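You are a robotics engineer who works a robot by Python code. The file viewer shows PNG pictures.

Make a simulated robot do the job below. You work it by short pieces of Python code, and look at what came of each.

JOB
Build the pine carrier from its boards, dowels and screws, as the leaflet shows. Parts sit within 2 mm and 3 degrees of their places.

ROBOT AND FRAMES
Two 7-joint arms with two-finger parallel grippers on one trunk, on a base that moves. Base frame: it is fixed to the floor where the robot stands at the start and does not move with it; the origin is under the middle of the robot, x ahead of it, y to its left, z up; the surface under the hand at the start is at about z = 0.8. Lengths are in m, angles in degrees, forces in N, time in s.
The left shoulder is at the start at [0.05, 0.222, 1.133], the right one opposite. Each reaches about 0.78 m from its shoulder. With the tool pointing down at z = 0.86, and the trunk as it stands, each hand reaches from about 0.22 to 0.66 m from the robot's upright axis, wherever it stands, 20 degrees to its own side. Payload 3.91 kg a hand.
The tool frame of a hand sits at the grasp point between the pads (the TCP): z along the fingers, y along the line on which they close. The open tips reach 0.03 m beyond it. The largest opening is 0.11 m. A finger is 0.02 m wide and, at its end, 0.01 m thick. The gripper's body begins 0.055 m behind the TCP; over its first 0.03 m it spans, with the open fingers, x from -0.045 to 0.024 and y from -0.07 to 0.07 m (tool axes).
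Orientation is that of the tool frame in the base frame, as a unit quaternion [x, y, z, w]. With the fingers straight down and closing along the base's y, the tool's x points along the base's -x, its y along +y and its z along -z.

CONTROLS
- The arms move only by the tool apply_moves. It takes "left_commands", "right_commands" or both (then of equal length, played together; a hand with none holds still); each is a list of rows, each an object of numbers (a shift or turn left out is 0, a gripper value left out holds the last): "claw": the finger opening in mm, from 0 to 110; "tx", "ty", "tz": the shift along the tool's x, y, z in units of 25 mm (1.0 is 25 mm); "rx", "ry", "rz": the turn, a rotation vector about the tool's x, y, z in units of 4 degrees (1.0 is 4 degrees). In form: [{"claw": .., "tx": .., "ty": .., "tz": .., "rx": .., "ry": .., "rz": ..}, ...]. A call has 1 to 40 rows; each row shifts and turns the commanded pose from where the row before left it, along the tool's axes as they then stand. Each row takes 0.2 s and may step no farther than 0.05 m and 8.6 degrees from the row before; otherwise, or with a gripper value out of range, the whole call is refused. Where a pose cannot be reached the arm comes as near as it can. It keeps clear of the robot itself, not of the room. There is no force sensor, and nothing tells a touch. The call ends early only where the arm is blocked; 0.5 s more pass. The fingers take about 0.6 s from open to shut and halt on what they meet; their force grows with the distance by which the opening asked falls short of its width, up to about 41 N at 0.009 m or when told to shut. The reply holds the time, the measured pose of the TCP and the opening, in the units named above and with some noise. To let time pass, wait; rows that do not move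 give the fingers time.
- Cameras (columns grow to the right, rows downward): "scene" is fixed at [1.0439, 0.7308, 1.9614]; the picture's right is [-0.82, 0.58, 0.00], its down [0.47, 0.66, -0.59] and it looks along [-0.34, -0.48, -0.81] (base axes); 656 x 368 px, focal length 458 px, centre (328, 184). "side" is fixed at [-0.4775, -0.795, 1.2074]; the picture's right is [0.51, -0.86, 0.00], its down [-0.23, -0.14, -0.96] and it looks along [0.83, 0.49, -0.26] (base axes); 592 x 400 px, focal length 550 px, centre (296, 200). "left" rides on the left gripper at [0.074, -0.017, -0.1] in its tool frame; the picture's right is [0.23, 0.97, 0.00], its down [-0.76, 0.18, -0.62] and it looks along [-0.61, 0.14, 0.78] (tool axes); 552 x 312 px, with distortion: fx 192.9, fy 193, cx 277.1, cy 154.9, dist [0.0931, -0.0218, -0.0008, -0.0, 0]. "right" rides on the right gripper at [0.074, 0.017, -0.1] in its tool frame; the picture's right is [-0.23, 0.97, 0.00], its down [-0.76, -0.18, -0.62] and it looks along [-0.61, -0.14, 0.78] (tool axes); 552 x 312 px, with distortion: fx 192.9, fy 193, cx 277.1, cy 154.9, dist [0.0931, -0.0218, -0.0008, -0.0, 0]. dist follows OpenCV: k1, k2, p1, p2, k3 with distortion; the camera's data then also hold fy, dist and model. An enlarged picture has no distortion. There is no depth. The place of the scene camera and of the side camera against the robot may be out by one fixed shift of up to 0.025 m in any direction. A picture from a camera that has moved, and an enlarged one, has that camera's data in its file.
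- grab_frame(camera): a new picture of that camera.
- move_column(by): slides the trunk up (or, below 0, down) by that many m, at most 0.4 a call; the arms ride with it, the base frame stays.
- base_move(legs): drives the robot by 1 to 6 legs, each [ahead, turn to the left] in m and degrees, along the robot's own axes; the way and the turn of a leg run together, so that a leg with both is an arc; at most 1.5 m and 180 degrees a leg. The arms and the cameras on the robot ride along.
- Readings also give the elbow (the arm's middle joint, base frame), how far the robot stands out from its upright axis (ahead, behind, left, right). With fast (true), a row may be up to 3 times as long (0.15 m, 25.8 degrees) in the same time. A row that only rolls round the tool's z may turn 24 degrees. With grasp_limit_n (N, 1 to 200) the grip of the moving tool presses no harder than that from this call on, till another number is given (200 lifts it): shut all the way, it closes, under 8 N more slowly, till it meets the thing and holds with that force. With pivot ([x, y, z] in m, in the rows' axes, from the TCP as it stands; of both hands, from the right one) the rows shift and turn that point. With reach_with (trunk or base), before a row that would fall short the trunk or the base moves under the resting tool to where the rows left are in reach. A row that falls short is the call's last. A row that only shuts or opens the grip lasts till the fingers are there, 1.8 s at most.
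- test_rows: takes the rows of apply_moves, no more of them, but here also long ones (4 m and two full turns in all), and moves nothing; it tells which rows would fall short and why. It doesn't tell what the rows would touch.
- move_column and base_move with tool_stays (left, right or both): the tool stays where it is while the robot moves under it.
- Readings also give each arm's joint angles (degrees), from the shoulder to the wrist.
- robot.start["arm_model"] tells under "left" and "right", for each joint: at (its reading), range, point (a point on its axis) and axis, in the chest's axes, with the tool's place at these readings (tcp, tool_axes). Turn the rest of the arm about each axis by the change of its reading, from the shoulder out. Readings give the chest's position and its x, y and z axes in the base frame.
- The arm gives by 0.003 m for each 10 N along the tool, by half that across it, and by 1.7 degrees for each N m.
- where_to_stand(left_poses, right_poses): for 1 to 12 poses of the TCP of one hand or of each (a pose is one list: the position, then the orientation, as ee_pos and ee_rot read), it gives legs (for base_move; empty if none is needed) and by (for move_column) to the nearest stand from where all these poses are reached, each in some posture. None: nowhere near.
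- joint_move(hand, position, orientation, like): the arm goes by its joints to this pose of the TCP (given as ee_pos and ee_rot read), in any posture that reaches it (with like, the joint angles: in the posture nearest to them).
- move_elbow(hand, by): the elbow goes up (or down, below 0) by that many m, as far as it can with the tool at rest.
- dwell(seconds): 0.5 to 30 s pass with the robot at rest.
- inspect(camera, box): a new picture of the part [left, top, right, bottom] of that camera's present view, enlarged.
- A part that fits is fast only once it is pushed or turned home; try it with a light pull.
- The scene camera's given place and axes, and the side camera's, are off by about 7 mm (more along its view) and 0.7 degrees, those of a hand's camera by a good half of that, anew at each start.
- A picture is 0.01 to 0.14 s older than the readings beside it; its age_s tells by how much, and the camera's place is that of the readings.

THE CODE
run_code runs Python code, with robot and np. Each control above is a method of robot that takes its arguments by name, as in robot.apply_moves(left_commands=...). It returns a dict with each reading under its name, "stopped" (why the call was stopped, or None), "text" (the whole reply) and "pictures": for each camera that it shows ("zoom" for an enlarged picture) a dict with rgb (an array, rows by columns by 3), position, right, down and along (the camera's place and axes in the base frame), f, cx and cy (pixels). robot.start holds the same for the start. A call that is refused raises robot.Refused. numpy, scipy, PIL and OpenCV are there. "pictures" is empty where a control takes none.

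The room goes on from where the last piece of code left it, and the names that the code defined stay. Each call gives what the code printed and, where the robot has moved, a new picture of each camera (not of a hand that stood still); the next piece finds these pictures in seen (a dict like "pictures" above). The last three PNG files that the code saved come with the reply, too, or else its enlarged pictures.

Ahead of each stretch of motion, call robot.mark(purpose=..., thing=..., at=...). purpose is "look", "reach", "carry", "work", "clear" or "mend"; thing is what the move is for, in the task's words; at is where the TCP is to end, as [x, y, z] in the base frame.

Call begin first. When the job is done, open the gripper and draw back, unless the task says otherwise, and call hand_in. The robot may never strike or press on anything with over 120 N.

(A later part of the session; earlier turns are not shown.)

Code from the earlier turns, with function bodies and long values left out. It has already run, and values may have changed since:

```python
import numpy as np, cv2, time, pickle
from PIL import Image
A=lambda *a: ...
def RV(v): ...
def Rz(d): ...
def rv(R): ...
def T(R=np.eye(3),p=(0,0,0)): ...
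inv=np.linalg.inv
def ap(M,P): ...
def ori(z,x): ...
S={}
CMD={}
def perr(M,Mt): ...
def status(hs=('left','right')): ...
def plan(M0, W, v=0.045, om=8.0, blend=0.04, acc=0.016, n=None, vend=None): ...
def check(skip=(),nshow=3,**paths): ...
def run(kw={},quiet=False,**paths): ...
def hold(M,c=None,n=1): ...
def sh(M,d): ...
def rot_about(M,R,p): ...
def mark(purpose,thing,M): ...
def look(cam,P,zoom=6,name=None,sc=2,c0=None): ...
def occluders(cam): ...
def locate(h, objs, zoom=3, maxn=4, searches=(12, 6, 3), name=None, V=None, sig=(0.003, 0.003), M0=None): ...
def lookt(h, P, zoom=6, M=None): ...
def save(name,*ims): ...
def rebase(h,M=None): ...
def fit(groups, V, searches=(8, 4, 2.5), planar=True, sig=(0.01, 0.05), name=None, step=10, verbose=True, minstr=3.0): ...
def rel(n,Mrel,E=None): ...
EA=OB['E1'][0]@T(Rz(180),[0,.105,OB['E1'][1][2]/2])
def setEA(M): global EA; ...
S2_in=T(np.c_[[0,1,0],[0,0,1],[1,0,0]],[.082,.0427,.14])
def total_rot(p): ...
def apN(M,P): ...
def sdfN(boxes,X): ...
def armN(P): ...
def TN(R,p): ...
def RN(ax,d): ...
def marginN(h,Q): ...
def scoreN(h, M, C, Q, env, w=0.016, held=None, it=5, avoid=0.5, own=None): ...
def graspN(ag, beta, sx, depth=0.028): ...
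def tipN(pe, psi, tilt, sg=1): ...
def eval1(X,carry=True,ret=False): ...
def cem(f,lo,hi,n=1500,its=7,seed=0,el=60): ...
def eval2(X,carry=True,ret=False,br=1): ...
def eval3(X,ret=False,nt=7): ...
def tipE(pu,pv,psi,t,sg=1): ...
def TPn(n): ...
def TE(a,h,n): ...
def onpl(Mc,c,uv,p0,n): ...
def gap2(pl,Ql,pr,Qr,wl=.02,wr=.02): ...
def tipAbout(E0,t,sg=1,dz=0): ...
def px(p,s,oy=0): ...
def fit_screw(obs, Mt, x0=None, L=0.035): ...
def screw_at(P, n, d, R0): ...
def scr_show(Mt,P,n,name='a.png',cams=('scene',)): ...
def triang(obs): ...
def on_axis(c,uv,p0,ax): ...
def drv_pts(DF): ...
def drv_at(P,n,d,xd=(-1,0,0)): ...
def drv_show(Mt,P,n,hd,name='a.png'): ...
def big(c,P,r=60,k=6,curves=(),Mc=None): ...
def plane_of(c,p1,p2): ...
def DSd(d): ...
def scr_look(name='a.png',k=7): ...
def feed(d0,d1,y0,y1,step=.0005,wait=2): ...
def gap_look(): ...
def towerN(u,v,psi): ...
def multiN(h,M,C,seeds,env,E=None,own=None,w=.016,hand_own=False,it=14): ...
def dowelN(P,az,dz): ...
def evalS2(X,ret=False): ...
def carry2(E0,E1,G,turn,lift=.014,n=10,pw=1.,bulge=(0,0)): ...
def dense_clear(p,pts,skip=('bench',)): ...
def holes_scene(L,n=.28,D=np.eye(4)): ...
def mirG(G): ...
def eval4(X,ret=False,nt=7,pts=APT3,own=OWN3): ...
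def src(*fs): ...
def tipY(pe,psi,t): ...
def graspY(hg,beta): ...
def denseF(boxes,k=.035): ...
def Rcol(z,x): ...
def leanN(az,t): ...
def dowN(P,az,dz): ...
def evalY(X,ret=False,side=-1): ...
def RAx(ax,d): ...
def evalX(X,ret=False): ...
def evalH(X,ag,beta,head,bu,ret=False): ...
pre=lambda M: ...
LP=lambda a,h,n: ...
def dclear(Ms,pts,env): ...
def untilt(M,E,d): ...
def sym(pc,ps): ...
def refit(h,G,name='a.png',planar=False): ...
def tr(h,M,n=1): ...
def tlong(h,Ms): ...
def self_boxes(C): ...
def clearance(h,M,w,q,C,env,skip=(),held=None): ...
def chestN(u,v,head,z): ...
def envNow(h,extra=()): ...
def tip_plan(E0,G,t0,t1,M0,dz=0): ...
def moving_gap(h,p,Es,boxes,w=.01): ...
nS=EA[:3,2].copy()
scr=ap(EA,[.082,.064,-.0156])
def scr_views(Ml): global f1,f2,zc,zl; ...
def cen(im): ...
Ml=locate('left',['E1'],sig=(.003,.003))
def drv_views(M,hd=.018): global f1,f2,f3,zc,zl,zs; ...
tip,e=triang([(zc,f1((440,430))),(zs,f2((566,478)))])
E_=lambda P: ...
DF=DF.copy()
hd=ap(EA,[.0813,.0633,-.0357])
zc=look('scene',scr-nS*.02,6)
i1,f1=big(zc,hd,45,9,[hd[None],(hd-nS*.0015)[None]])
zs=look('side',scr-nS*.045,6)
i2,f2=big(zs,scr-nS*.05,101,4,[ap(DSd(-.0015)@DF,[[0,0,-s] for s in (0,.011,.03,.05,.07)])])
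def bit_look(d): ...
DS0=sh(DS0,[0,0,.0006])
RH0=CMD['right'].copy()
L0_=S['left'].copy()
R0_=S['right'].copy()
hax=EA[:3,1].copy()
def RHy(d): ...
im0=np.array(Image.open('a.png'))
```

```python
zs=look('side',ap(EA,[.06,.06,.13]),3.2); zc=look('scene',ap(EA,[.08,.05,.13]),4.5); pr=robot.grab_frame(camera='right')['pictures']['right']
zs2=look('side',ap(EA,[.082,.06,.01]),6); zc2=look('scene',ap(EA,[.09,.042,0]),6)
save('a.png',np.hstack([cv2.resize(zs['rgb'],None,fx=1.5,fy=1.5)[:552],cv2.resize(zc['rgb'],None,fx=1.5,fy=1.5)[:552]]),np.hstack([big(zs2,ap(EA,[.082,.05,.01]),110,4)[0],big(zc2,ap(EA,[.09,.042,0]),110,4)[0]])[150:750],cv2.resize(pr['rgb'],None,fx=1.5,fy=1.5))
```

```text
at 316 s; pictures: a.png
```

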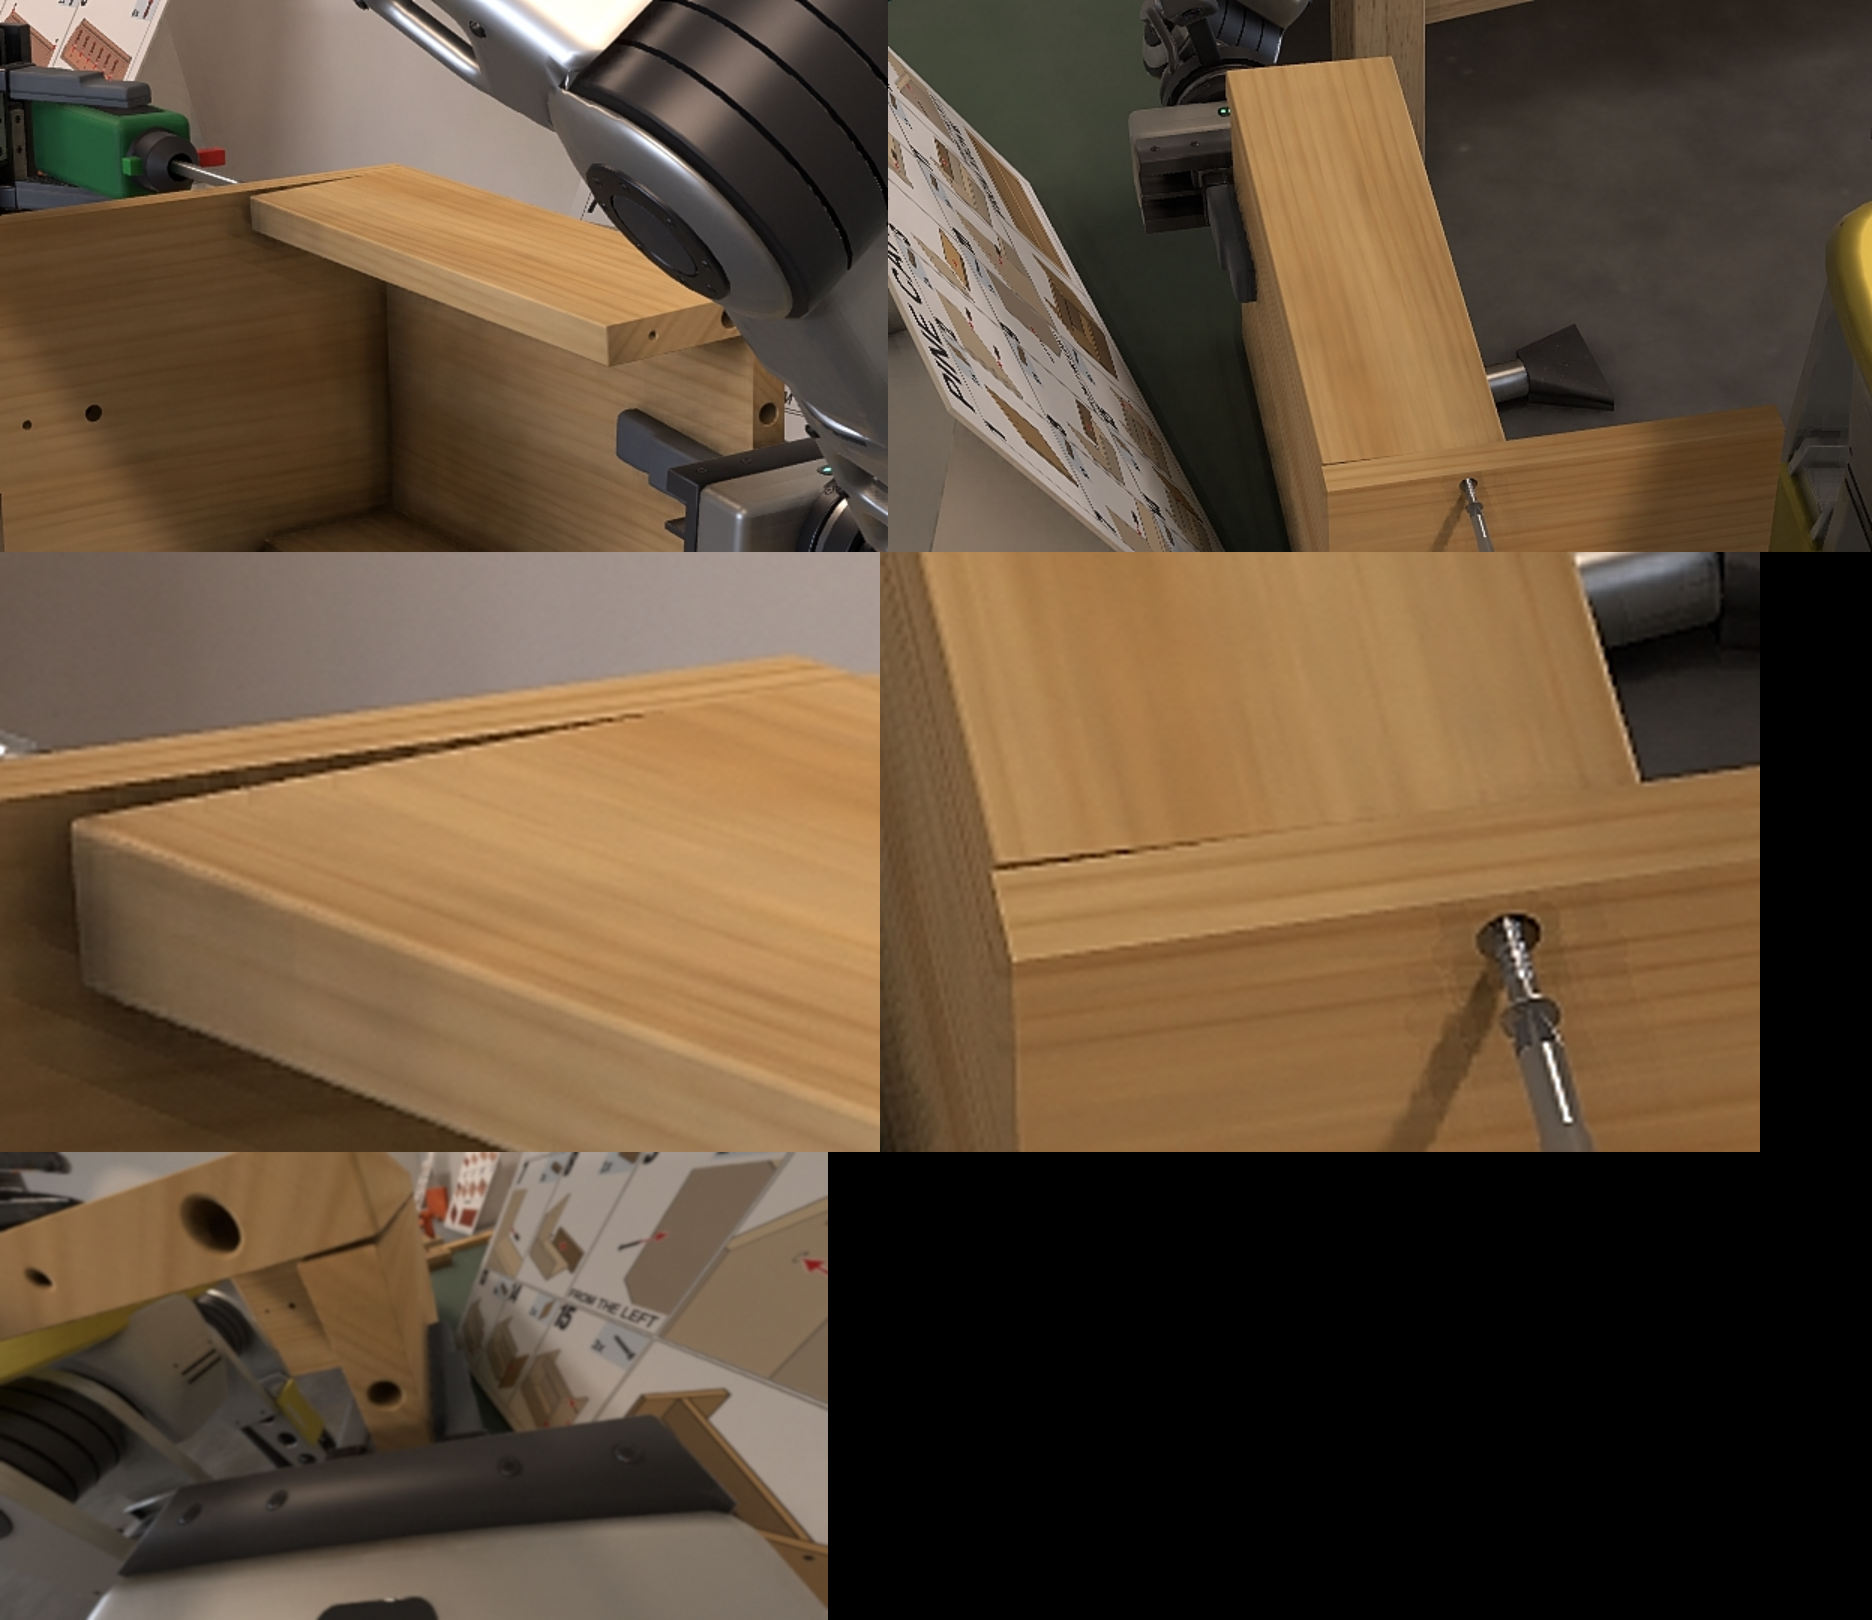

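```python
def twist_look(name='a.png'):
    zs2=look('side',ap(EA,[.082,.06,.01]),6); zc2=look('scene',ap(EA,[.09,.042,0]),6)
    im=np.hstack([big(zs2,ap(EA,[.082,.06,.0]),120,4)[0],big(zc2,ap(EA,[.09,.042,0]),120,4)[0]])[250:850]; save(name,im); return im
def feed2(d0,d1,y0,y1,z0,z1,step=.0005,wait=2):
    n=max(1,int(round(abs(d1-d0)/step))); f=np.linspace(0,1,n+1)[1:]
    r=run(left=[(sh(DSd(d0+(d1-d0)*k),[0,0,z0+(z1-z0)*k]),None) for k in f]+hold(sh(DSd(d1),[0,0,z1]),None,wait),right=[(RHy(y0+(y1-y0)*k),None) for k in f]); print('L moved',(S['left']-L0_)[:3,3]@nS*1e3,'R moved',(S['right']-R0_)[:3,3]*1e3)
feed2(.016,.023,-1.0,-1.6,0,.004,step=.0006,wait=1); twist_look()
```

```text
left joints allow a turn about the tool's z of : [260.0, -70.0]
right joints allow a turn about the tool's z of : [330.0, -70.0]
left [0.4733 0.249  0.9716] w 42.0 q [  58.   88. -123.  117.   34.   53.   97.] err mm [-1.3  6.4 -2.7] deg [0.4  0.45 0.45]
right [ 0.4713 -0.1844  0.9035] w 15.8 q [  34.   59.  -83.   80.   -0.   73. -140.] err mm [-1.8 -1.1  2.6] deg [ 0.43 -0.24  0.94]
chest [0.1772 0.058  1.2364] head -8.60 t 321.1
L moved 17.134051497063254 R moved [-1.3701 -4.3374  0.1   ]
at 321 s; pictures: scene, left, side, a.png
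```

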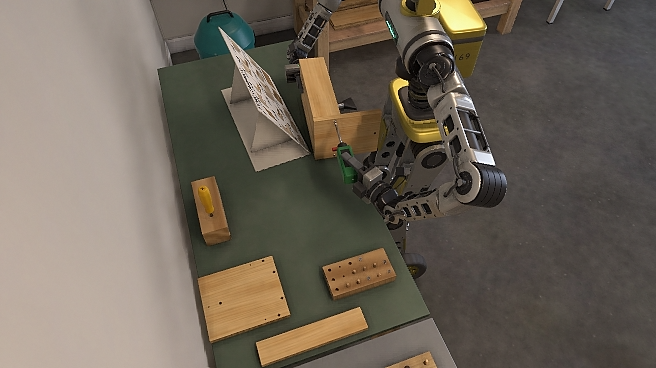

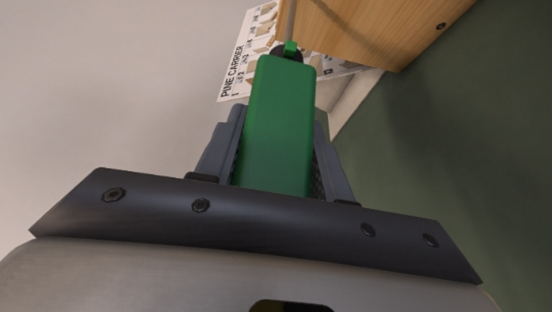

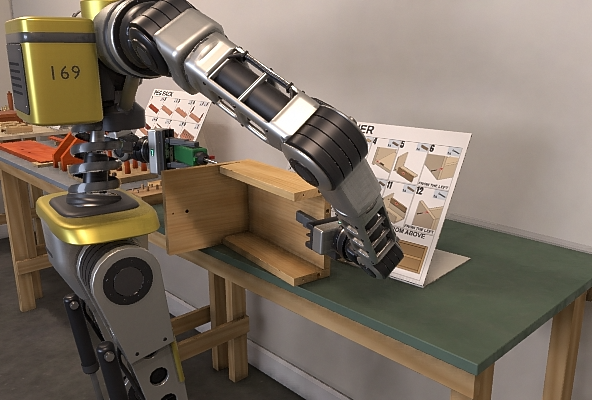

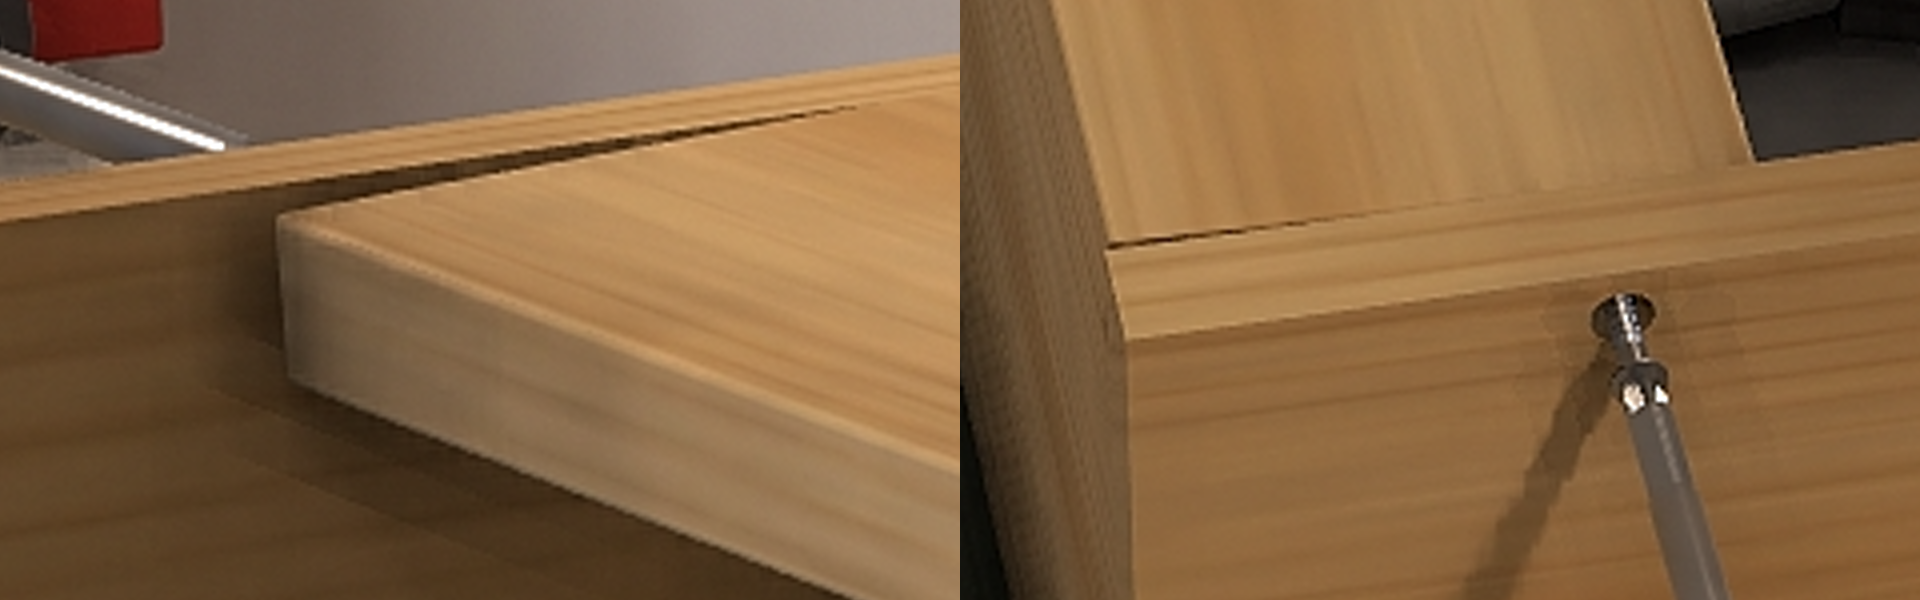

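```python
Ec=sh(S['right']@inv(R0_)@EA,[0,0,0]); print(perr(Ec,EA))
RP=lambda a,h,n,b=0,E=None:(Ec if E is None else E)@T(ori([np.sin(np.radians(b)),0,-np.cos(np.radians(b))],[1,0,0]),[a,h,n])
print((inv(EA)@R0_).round(4))
Rrel=sh(S['right'],[0,-.0005,-.0015]); Lrel=sh(DSd(.023-.0062),[0,0,.0015])
TW=rot_about(np.eye(4),Rz(2.8),[.082,.028,0]); GS2=Ec@TW@inv(Ec)@RP(.0855,.042,.229)
pL=plan(CMD['left'],[Lrel],v=.002,acc=.002); pR=plan(CMD['right'],[Rrel],n=len(pL))+hold(Rrel,50,2)
pR+=plan(Rrel,[(RP(.025,.02,.237,-3),106),RP(.045,.042,.235,-1),RP(.07,.042,.233),GS2],blend=.008,v=.018,acc=.008,vend=.005)
Esave=EA.copy(); setEA(Ec); check(left=pL,right=pR,nshow=6)
for m,c in pR: print((ap(inv(Ec),m[:3,3])*1e3).round(1),c)
```

```text
(array([ 1.024 , -4.9919, -2.9087]), array([-0.7883, -0.1382, -0.5972]))
[[ 0.9945 -0.0036  0.1048  0.0119]
 [-0.0037 -1.      0.0005  0.0094]
 [ 0.1048 -0.0009 -0.9945  0.2305]
 [ 0.      0.      0.      1.    ]]
left 4 rows; ik err 0.0 mm; limit margin (24, 3, 3); q end [  58.   88. -123.  116.   34.   54.   97.] clear [(-3, 'held', 'scr', 1), (-1, 'held', 'E1', 0), (15, 'held', 'S2', 0), (52, 'held', 'F', 0), (85, 'wrist', 'pins', 3), (95, 'wrist', 'block', 3)]
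right 13 rows; ik err 0.0 mm; limit margin (31, 7, 0); q end [  37.   76.  -83.  105.   -3.   60. -138.] clear [(-1, 'tip', 'F', 3), (-1, 'finger', 'F', 2), (3, 'box', 'F', 4), (4, 'body', 'F', 12), (4, 'body', 'S2', 12), (26, 'box', 'S1', 0)]
arm gap (0.363, 'tip', 'tip', 0)
test_rows: every row is in reach 
[  9.4   8.1 229.4] None
[  9.8   8.6 230. ] None
[ 10.2   9.1 230.6] None
[ 10.3   9.3 230.9] None
[ 10.3   9.3 230.9] 50
[ 10.3   9.3 230.9] None
[ 16.1  13.5 233.3] 106
[ 27.7  23.1 236.5] None
[ 39.7  36.1 235.5] None
[ 55.7  42.  234.1] None
[ 70.4  42.  232.5] None
[ 80.   42.1 230.3] None
[ 84.8  42.2 229. ] None
at 323 s; pictures: scene, side
```

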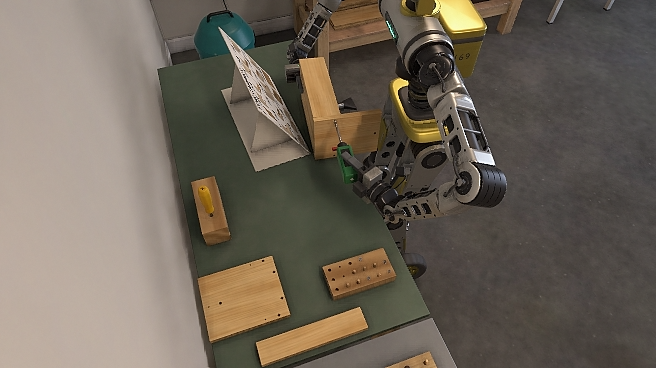

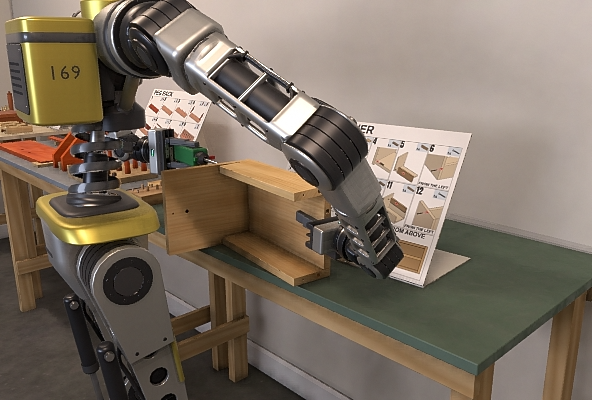

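```python
setEA(Esave); mark('mend','side 2',GS2)
pR=plan(CMD['right'],[Rrel],n=len(pL))+hold(Rrel,106); run(left=pL,right=pR)
def lie_views():
    V=[look('side',ap(EA,[0,.08,.03]),4),look('side',ap(EA,[-.03,.05,.22]),4),look('scene',ap(EA,[0,.1,0]),5),look('scene',ap(EA,[.0,.03,.2]),5)]
    for c_ in V: c_['occ']=occluders(c_['cam'])
    return V
setEA(sh(Esave,nS*.004)); V=lie_views(); D=fit([['E1','F','S1']],V,planar=False,searches=(12,6,3))[0]; setEA(D@EA); print(perr(EA,Esave))
D=fit([['S2']],V,planar=False,searches=(8,4,2.5))[0]; Dr=rel('S2',S2_in); print('S2 rot',np.degrees(rv(Dr[:3,:3])).round(2),(ap(Dr,[[.082,.028,0],[.082,.028,.28],[.082,.064,0]])*1e3).round(2))
Mr=locate('right',['F','S1','E1'],sig=(.003,.003),searches=(12,6,3)); print((inv(EA)@Mr).round(4))
twist_look()
```

```text
left joints allow a turn about the tool's z of : [270.0, -70.0]
right joints allow a turn about the tool's z of : [330.0, -70.0]
left [0.4739 0.2492 0.9727] w 42.0 q [  58.   88. -123.  117.   34.   54.   96.] err mm [-1.5  0.4  0.9] deg [ 0.39 -0.07  0.45]
right [ 0.4698 -0.1802  0.9045] w 105.9 q [  34.   59.  -83.   81.   -0.   72. -141.] err mm [-1.5  4.7  2.5] deg [ 0.02 -0.34 -0.13]
chest [0.1774 0.0577 1.2364] head -8.60 t 325.1
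fit ['E1', 'F', 'S1'] moved mm [ 0.89  0.72 -0.89] deg [ 0.51  0.33 -0.21] n 476 sd [0.  0.1 0.  0.3 0.4 0.3]
   med px 0.33, share within 1 px 0.84
(array([ 0.7707, -3.7174, -0.5144]), array([ 0.5096,  0.3319, -0.2084]))
fit ['S2'] moved mm [-0.15  0.48 -0.31] deg [-0.35 -2.12 -0.09] n 90 sd [0.1 0.2 0.1 0.8 2.2 0.5]
   med px 0.06, share within 1 px 0.92
S2 rot [-0.08  0.04  2.15] [[ 82.13  28.03  -0.43]
 [ 82.31  28.42 279.57]
 [ 80.78  64.    -0.48]]
locate right seen-read mm [-0.26 -1.65 -1.12] deg [-0.2  -0.08 -0.33] n 113 med 0.18 sd [0.05 0.18 0.18 0.9  1.07 0.29]
[[ 0.9965  0.0156  0.0817  0.0141]
 [ 0.0167 -0.9998 -0.0125  0.0128]
 [ 0.0815  0.0138 -0.9966  0.2291]
 [ 0.      0.      0.      1.    ]]
at 325 s; pictures: scene, right, side, a.png
```

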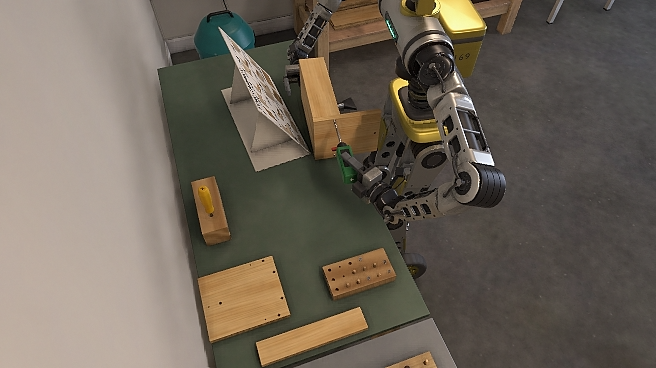

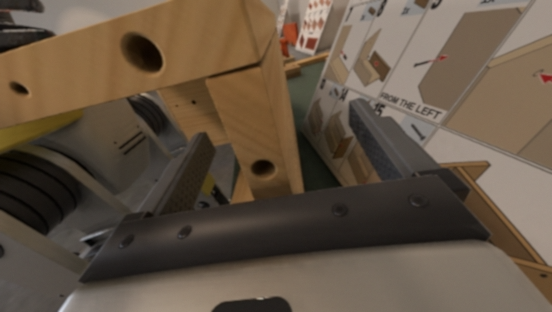

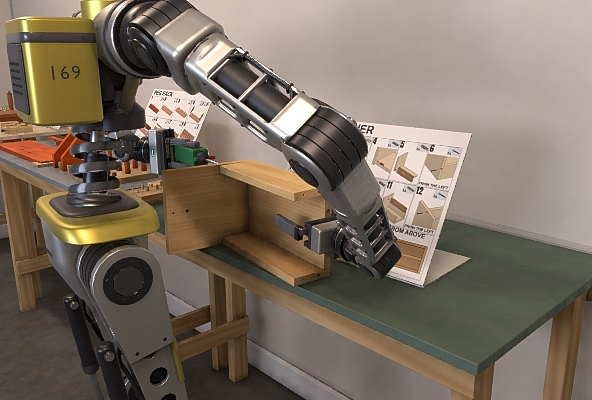

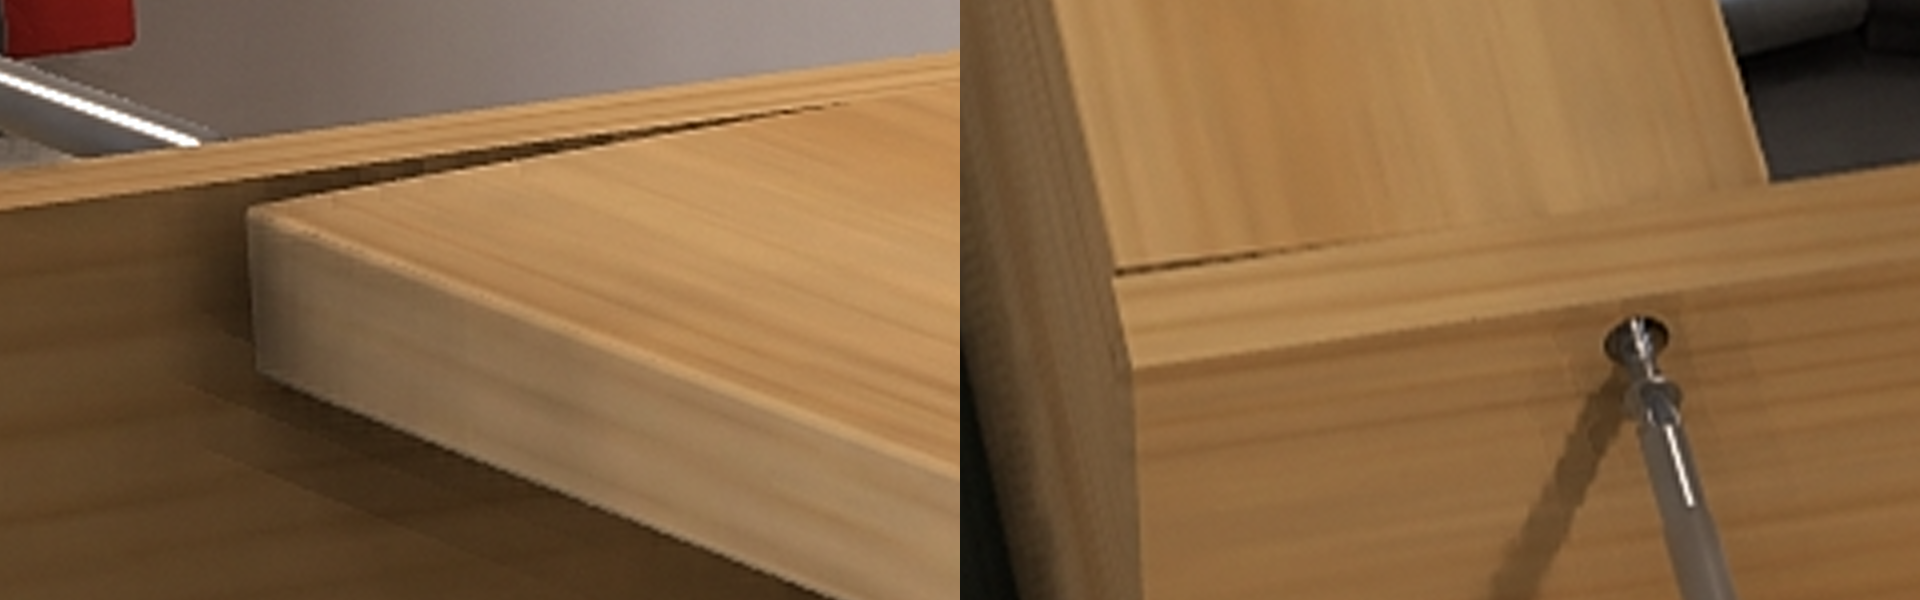

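```python
Ec=EA.copy(); rebase('right',sh(S['right'],[0,-.0016,-.001])); TW=rot_about(np.eye(4),Rz(2.5),[.082,.028,0]); GS2=Ec@TW@inv(Ec)@RP(.0858,.042,.230)
pR=plan(CMD['right'],[RP(.025,.022,.238,-3),RP(.045,.042,.236,-1),RP(.07,.042,.234),GS2],blend=.008,v=.018,acc=.008,vend=.005); check(right=pR,nshow=5)
run(right=pR)
Mr=locate('right',['S2','E1','F'],sig=(.003,.003),searches=(14,6,3),name='a.png'); print(ap(inv(EA),Mr[:3,3])*1e3,perr(Mr,GS2))
zs=look('side',GS2[:3,3],5); zc=look('scene',GS2[:3,3],6); save('b.png',np.hstack([cv2.resize(zs['rgb'],None,fx=1.4,fy=1.4)[:515],cv2.resize(zc['rgb'],None,fx=1.4,fy=1.4)[:515]]))
```

```text
right 7 rows; ik err 0.0 mm; limit margin (33, 7, 0); q end [  37.   75.  -82.  103.   -2.   62. -137.] clear [(5, 'body', 'F', 6), (5, 'body', 'S2', 6), (7, 'box', 'F', 0), (42, 'box', 'S1', 0), (47, 'finger', 'sheet', 0)]
arm gap (0.367, 'tip', 'tip', 6)
test_rows: every row is in reach 
right joints allow a turn about the tool's z of : [330.0, -40.0]
right [ 0.4431 -0.1779  0.9744] w 105.9 q [  36.   75.  -81.  104.   -3.   61. -137.] err mm [ 2.5  0.8 -0.2] deg [-0.32 -0.13 -0.13]
chest [0.1774 0.0577 1.2364] head -8.60 t 327.0
locate right seen-read mm [ 0.31 -3.82  3.31] deg [-0.58 -0.06  0.01] n 134 med 0.20 sd [0.09 0.42 0.07 0.59 0.82 0.63]
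[ 88.3286  38.899  232.5787] (array([ 2.8492, -3.0418,  3.1211]), array([-0.8948, -0.191 , -0.1133]))
at 327 s; pictures: scene, right, side, a.png, b.png
```

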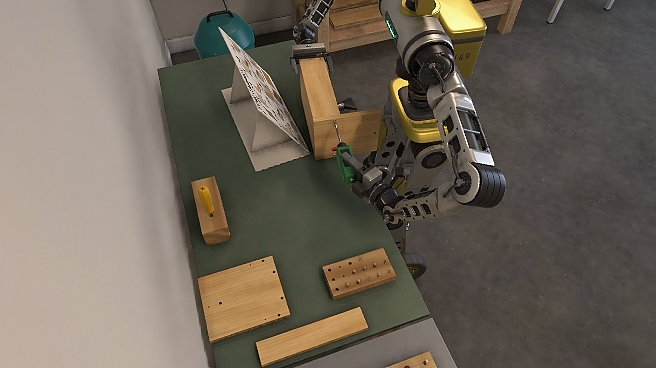

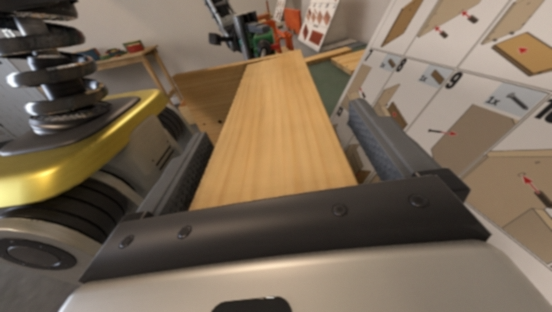

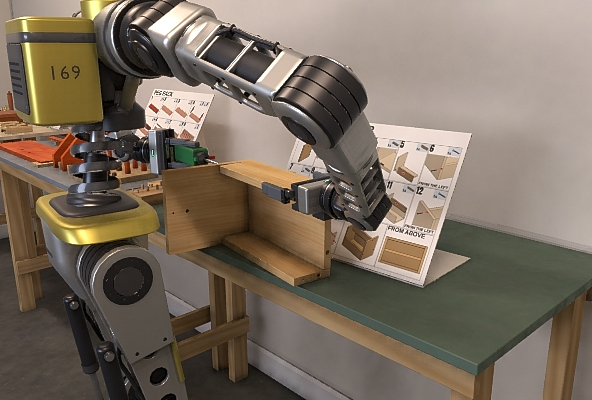

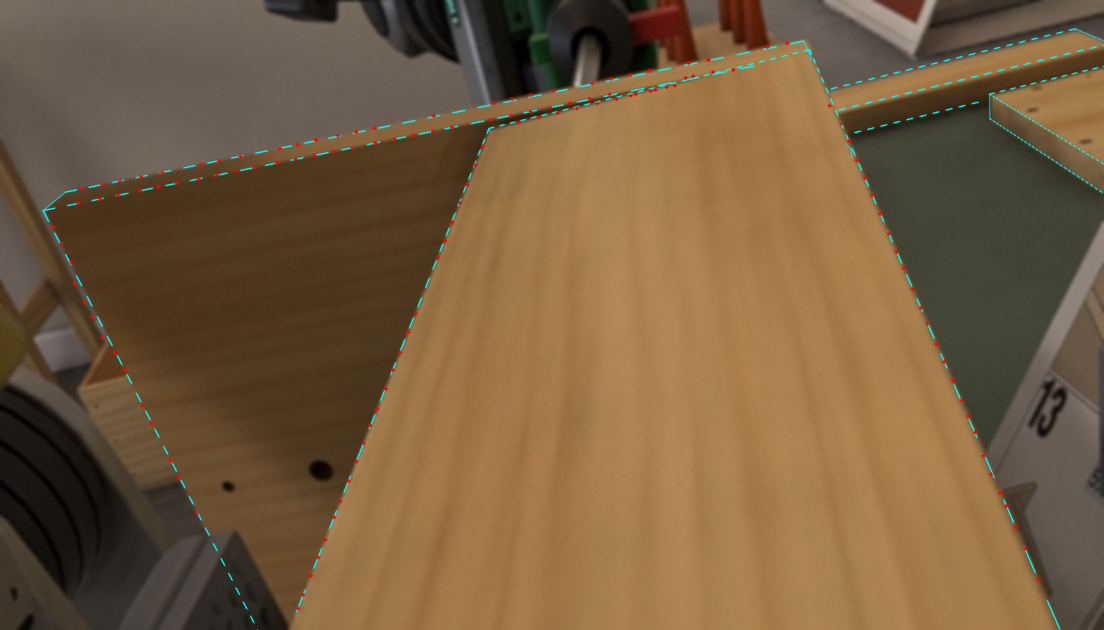

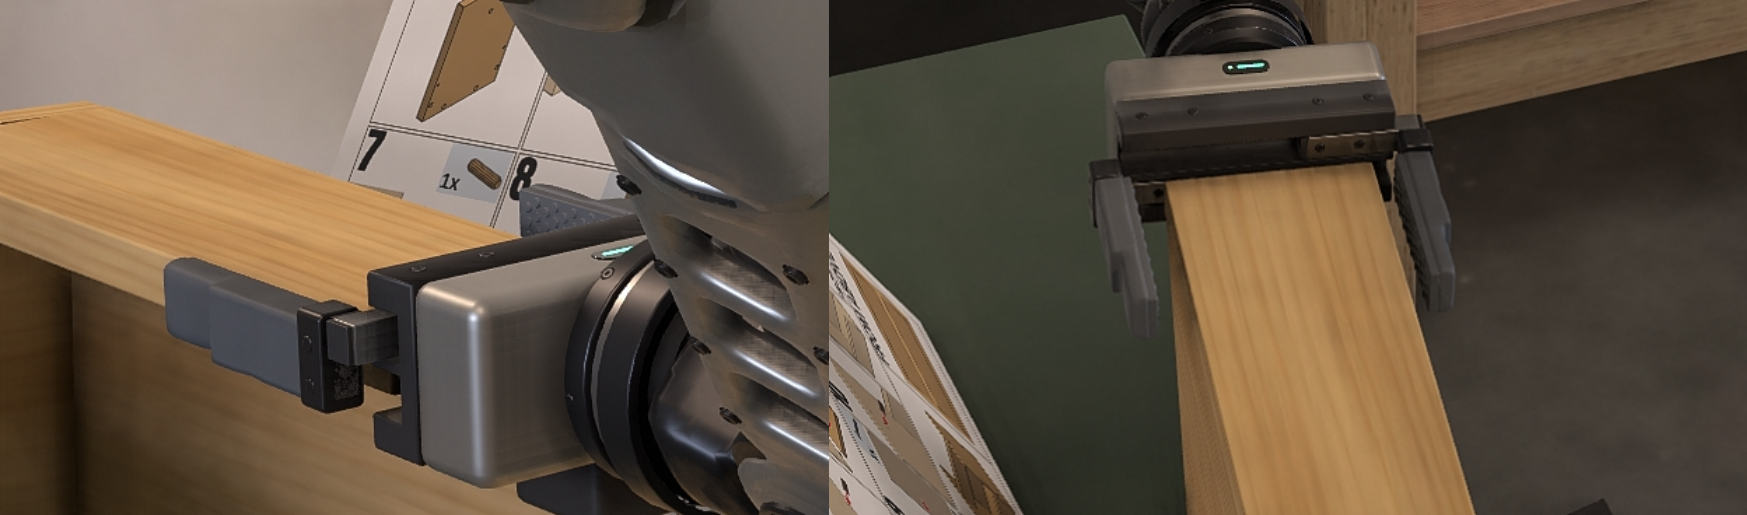

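```python
Rc=sh(CMD['right'],EA[:3,:3]@A(-.0012,.003,-.004))
run(right=plan(CMD['right'],[Rc],v=.003,acc=.003)+hold(Rc,0),quiet=True); print(S['rightw']); status(('right',))
dax=ap(EA,[.082,.028,0]); Rt=lambda M,d:rot_about(M,RV(EA[:3,2]*np.radians(d)),dax)
mark('mend','side 2',Rt(Rc,-2.8)); run(right=[(Rt(Rc,-d),None) for d in (.7,1.4,2.1,2.8)])
im=twist_look(); z=lookt('right',ap(EA,[.09,.05,0]),6); save('a.png',im,cv2.resize(z['rgb'],None,fx=2,fy=2))
```

```text
right joints allow a turn about the tool's z of : [330.0, -40.0]
0.0847
right [ 0.4403 -0.174   0.9743] w 84.7 q [  35.   74.  -81.  104.   -3.   60. -137.] err mm [2.1 0.2 0.9] deg [-0.26 -0.07 -0.19]
chest [0.1773 0.0577 1.2364] head -8.60 t 328.8
right joints allow a turn about the tool's z of : [320.0, -40.0]
right [ 0.4398 -0.1731  0.9755] w 84.7 q [  36.   75.  -81.  104.   -3.   60. -134.] err mm [1.5 1.2 1.3] deg [-0.54 -0.47 -0.12]
chest [0.1774 0.0578 1.2364] head -8.59 t 329.9
at 330 s; pictures: scene, right, side, a.png
```

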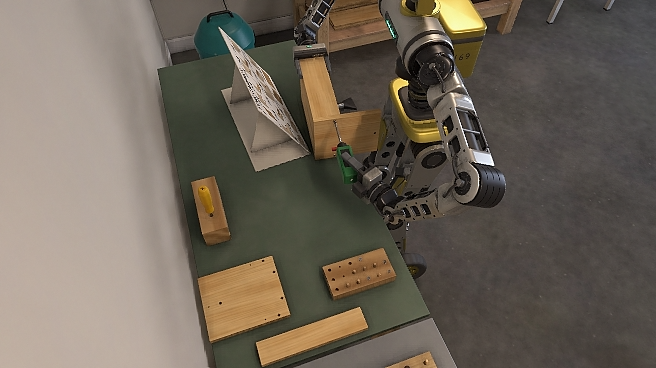

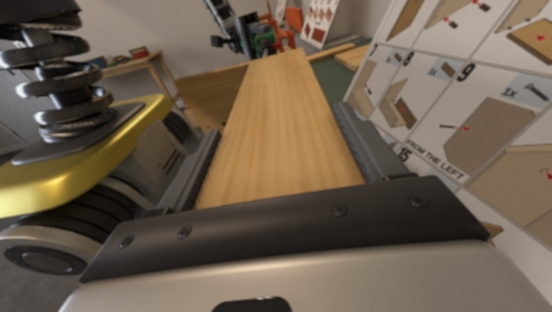

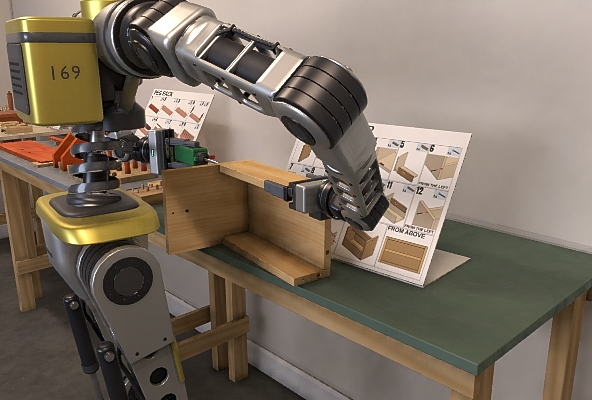

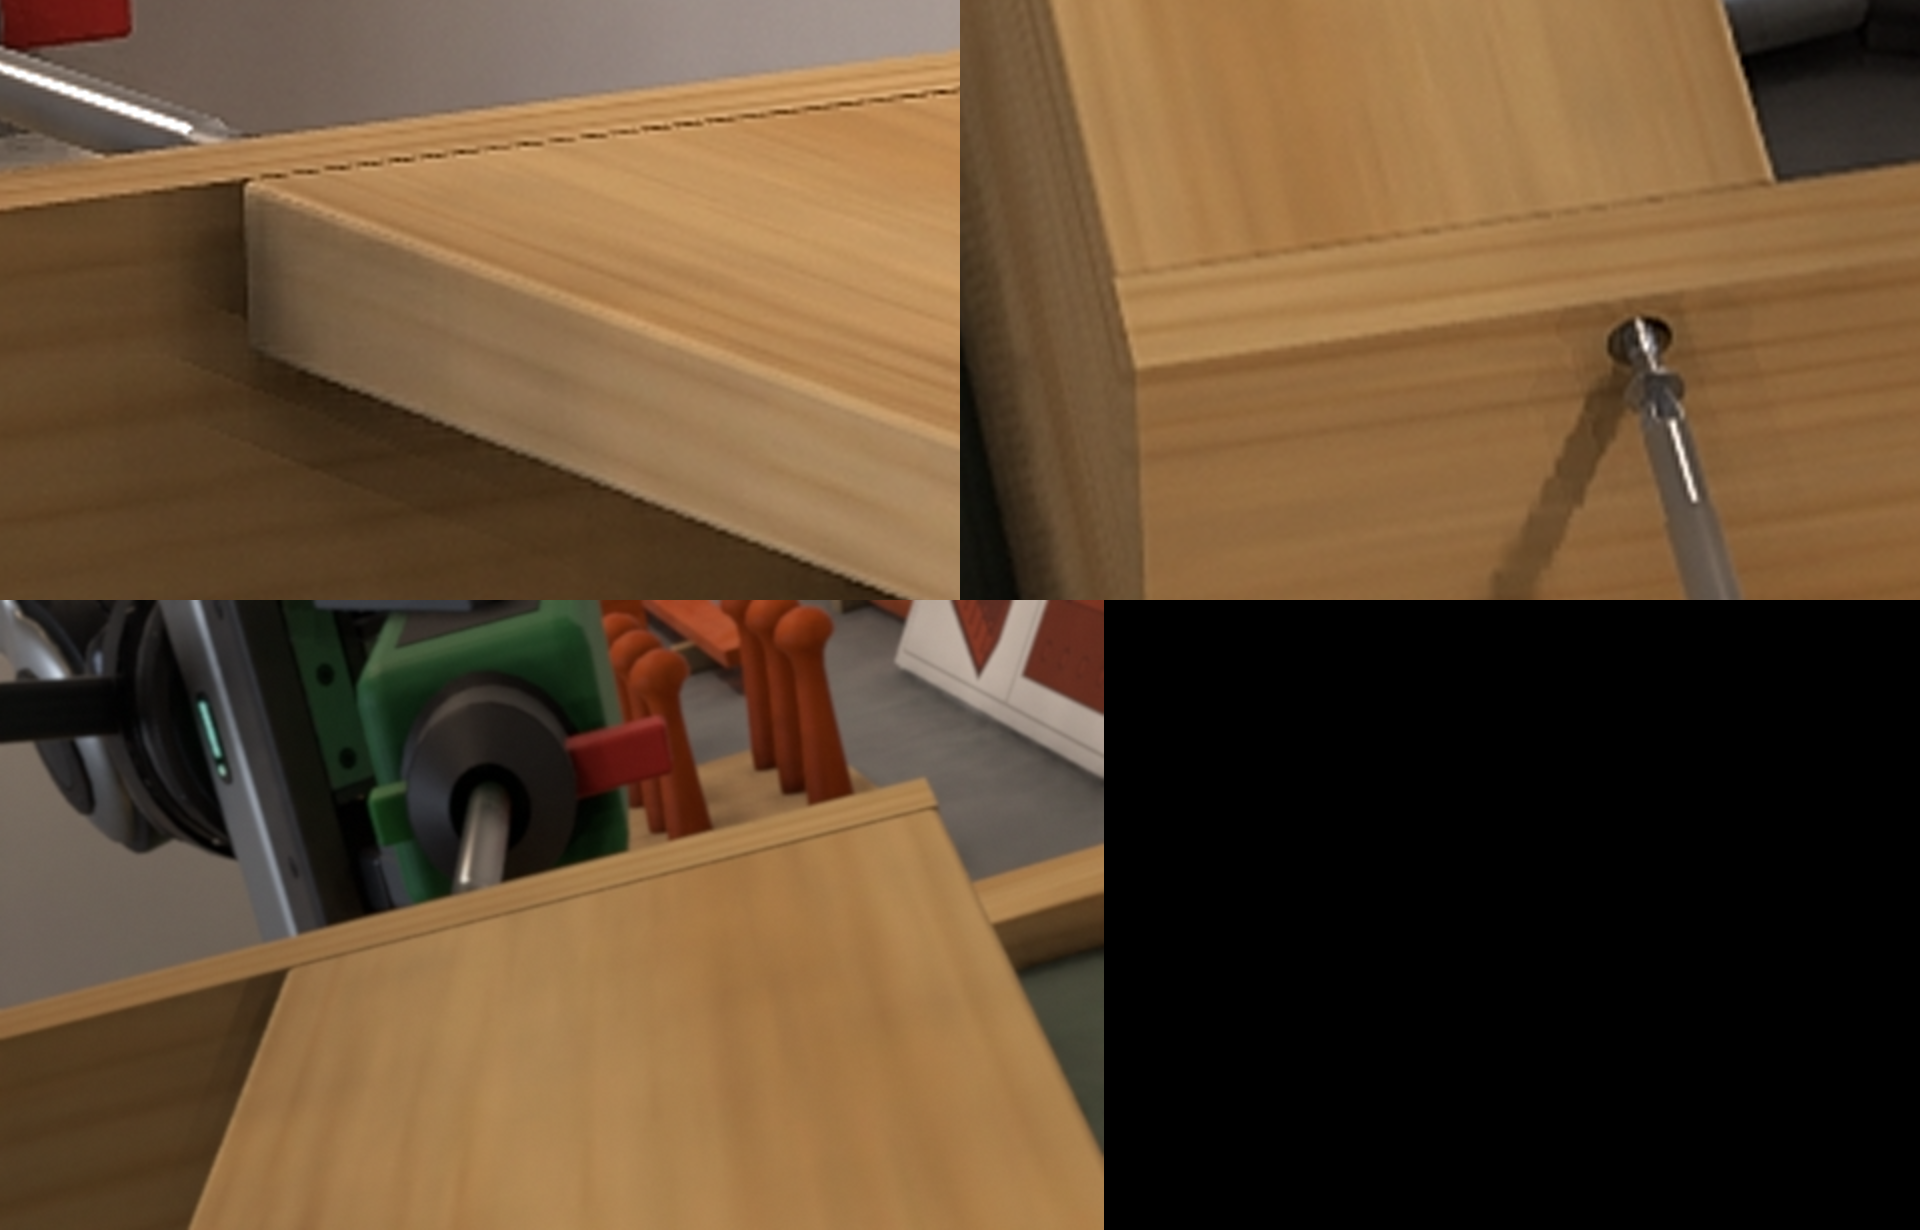

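```python
RH0=CMD['right'].copy(); R0_=S['right'].copy(); L0_=S['left'].copy(); dax=ap(EA,[.082,.028,0])
def RHy(d): return rot_about(rot_about(RH0,RV(nS*np.radians(d*TWK)),dax),Rz(d),RH0[:3,3])
TWK=.6; mark('work','screw',DSd(.034))
feed2(.0168,.026,0,-.4,.0015,.0005,step=.0013,wait=0); feed2(.026,.038,-.4,-.8,.0005,.0005,step=.0006,wait=1); twist_look()
```

```text
left joints allow a turn about the tool's z of : [260.0, -70.0]
right joints allow a turn about the tool's z of : [320.0, -40.0]
left [0.4735 0.2461 0.9702] w 42.0 q [  57.   87. -123.  116.   36.   54.   95.] err mm [-0.7  6.5 -0.7] deg [-0.58  0.3   0.45]
right [ 0.4392 -0.1769  0.9748] w 84.7 q [  35.   75.  -81.  104.   -3.   61. -135.] err mm [ 0.9 -2.6  0.5] deg [-0.35 -0.7   0.28]
chest [0.1774 0.0595 1.2377] head -8.60 t 331.6
L moved 3.5293922555865884 R moved [-0.5859 -3.8035 -0.7   ]
left joints allow a turn about the tool's z of : [260.0, -80.0]
right joints allow a turn about the tool's z of : [320.0, -40.0]
left [0.4719 0.2379 0.9701] w 42.0 q [  56.   86. -123.  118.   37.   53.   93.] err mm [-0.5 10.2 -0.8] deg [-0.75  0.59  0.78]
right [ 0.4374 -0.1798  0.9755] w 84.7 q [  35.   75.  -81.  104.   -3.   62. -135.] err mm [-0.9 -5.5  1.1] deg [-0.45 -0.88  0.5 ]
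chest [0.1773 0.0596 1.2377] head -8.59 t 335.9
L moved 11.88580399149678 R moved [-2.3647 -6.6976  0.    ]
at 336 s; pictures: scene, right, left, side, a.png
```

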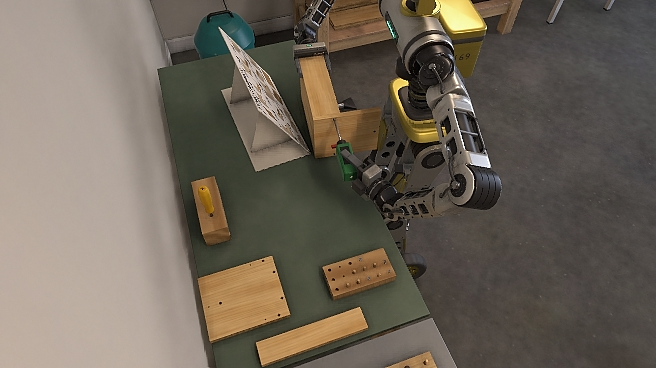

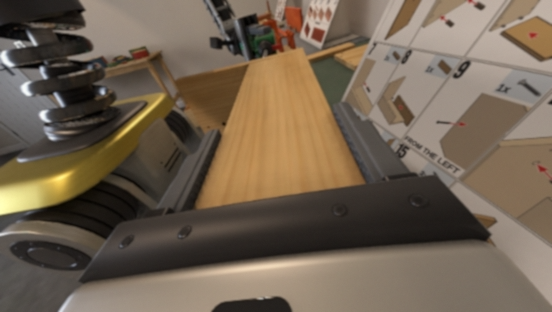

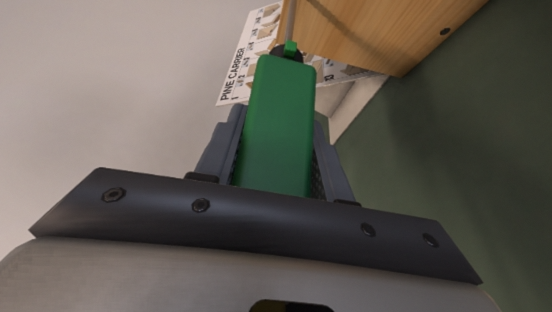

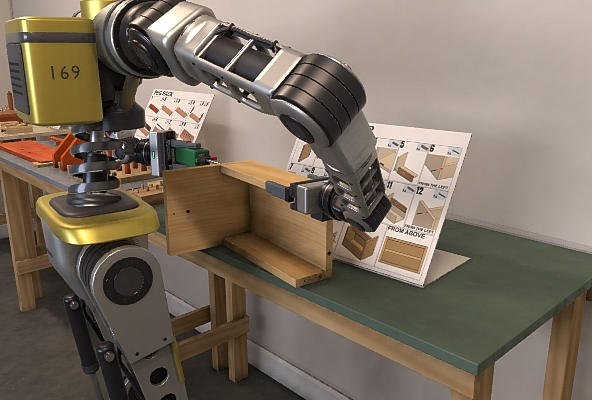

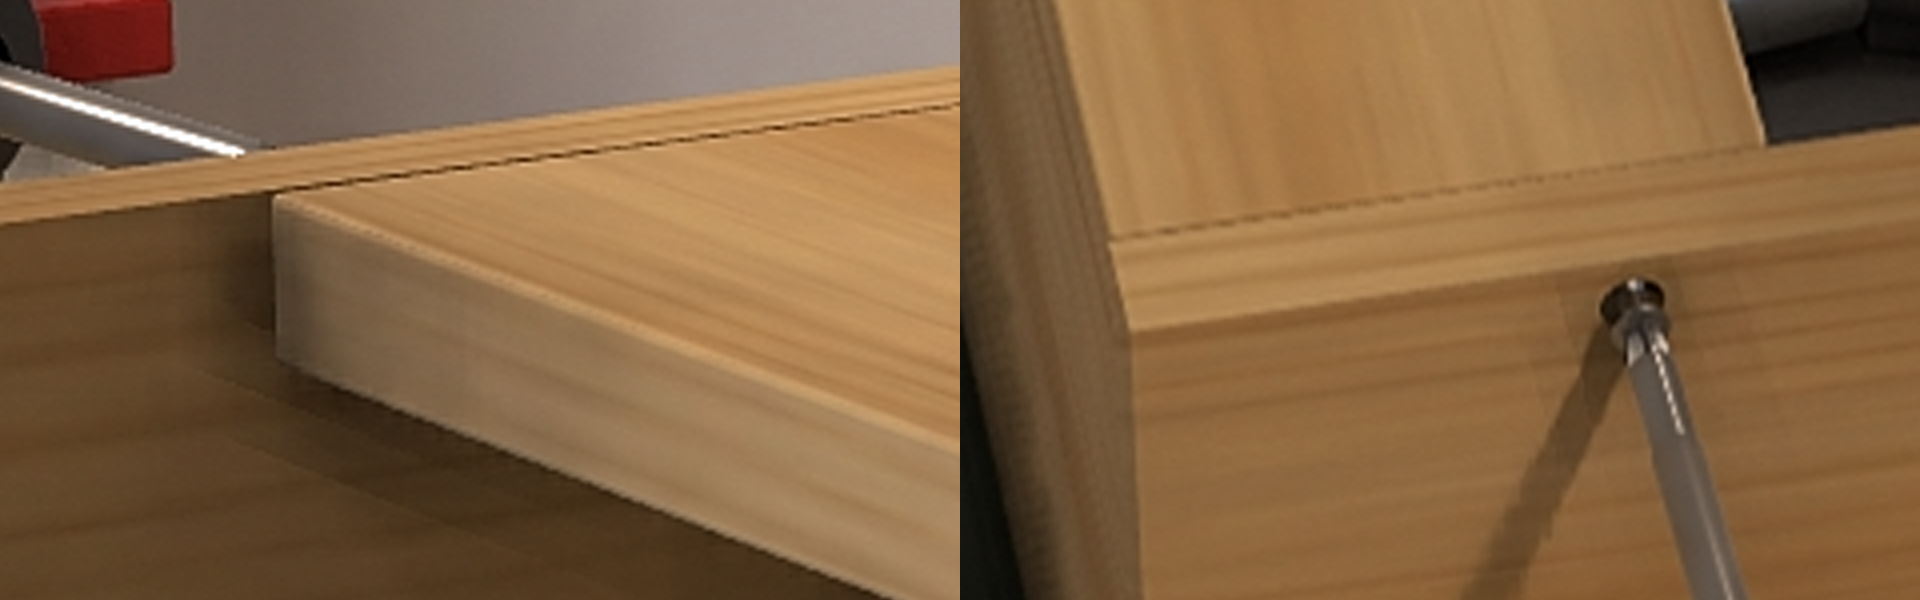

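```python
feed2(.038,.051,-.8,-1.25,.0005,.0015,step=.0006,wait=3); twist_look()
```

```text
left joints allow a turn about the tool's z of : [260.0, -80.0]
right joints allow a turn about the tool's z of : [320.0, -40.0]
left [0.4694 0.228  0.9688] w 42.0 q [  55.   85. -123.  119.   39.   52.   91.] err mm [-1.1 13.2 -3.2] deg [-0.69  1.46  1.1 ]
right [ 0.4377 -0.183   0.9766] w 84.7 q [  35.   76.  -81.  103.   -3.   62. -134.] err mm [-0.6 -8.7  2.1] deg [-1.01 -1.23  1.03]
chest [0.1771 0.0598 1.2377] head -8.59 t 343.5
L moved 21.994459459015314 R moved [-2.0974 -9.8438  1.1   ]
at 344 s; pictures: scene, right, left, side, a.png
```

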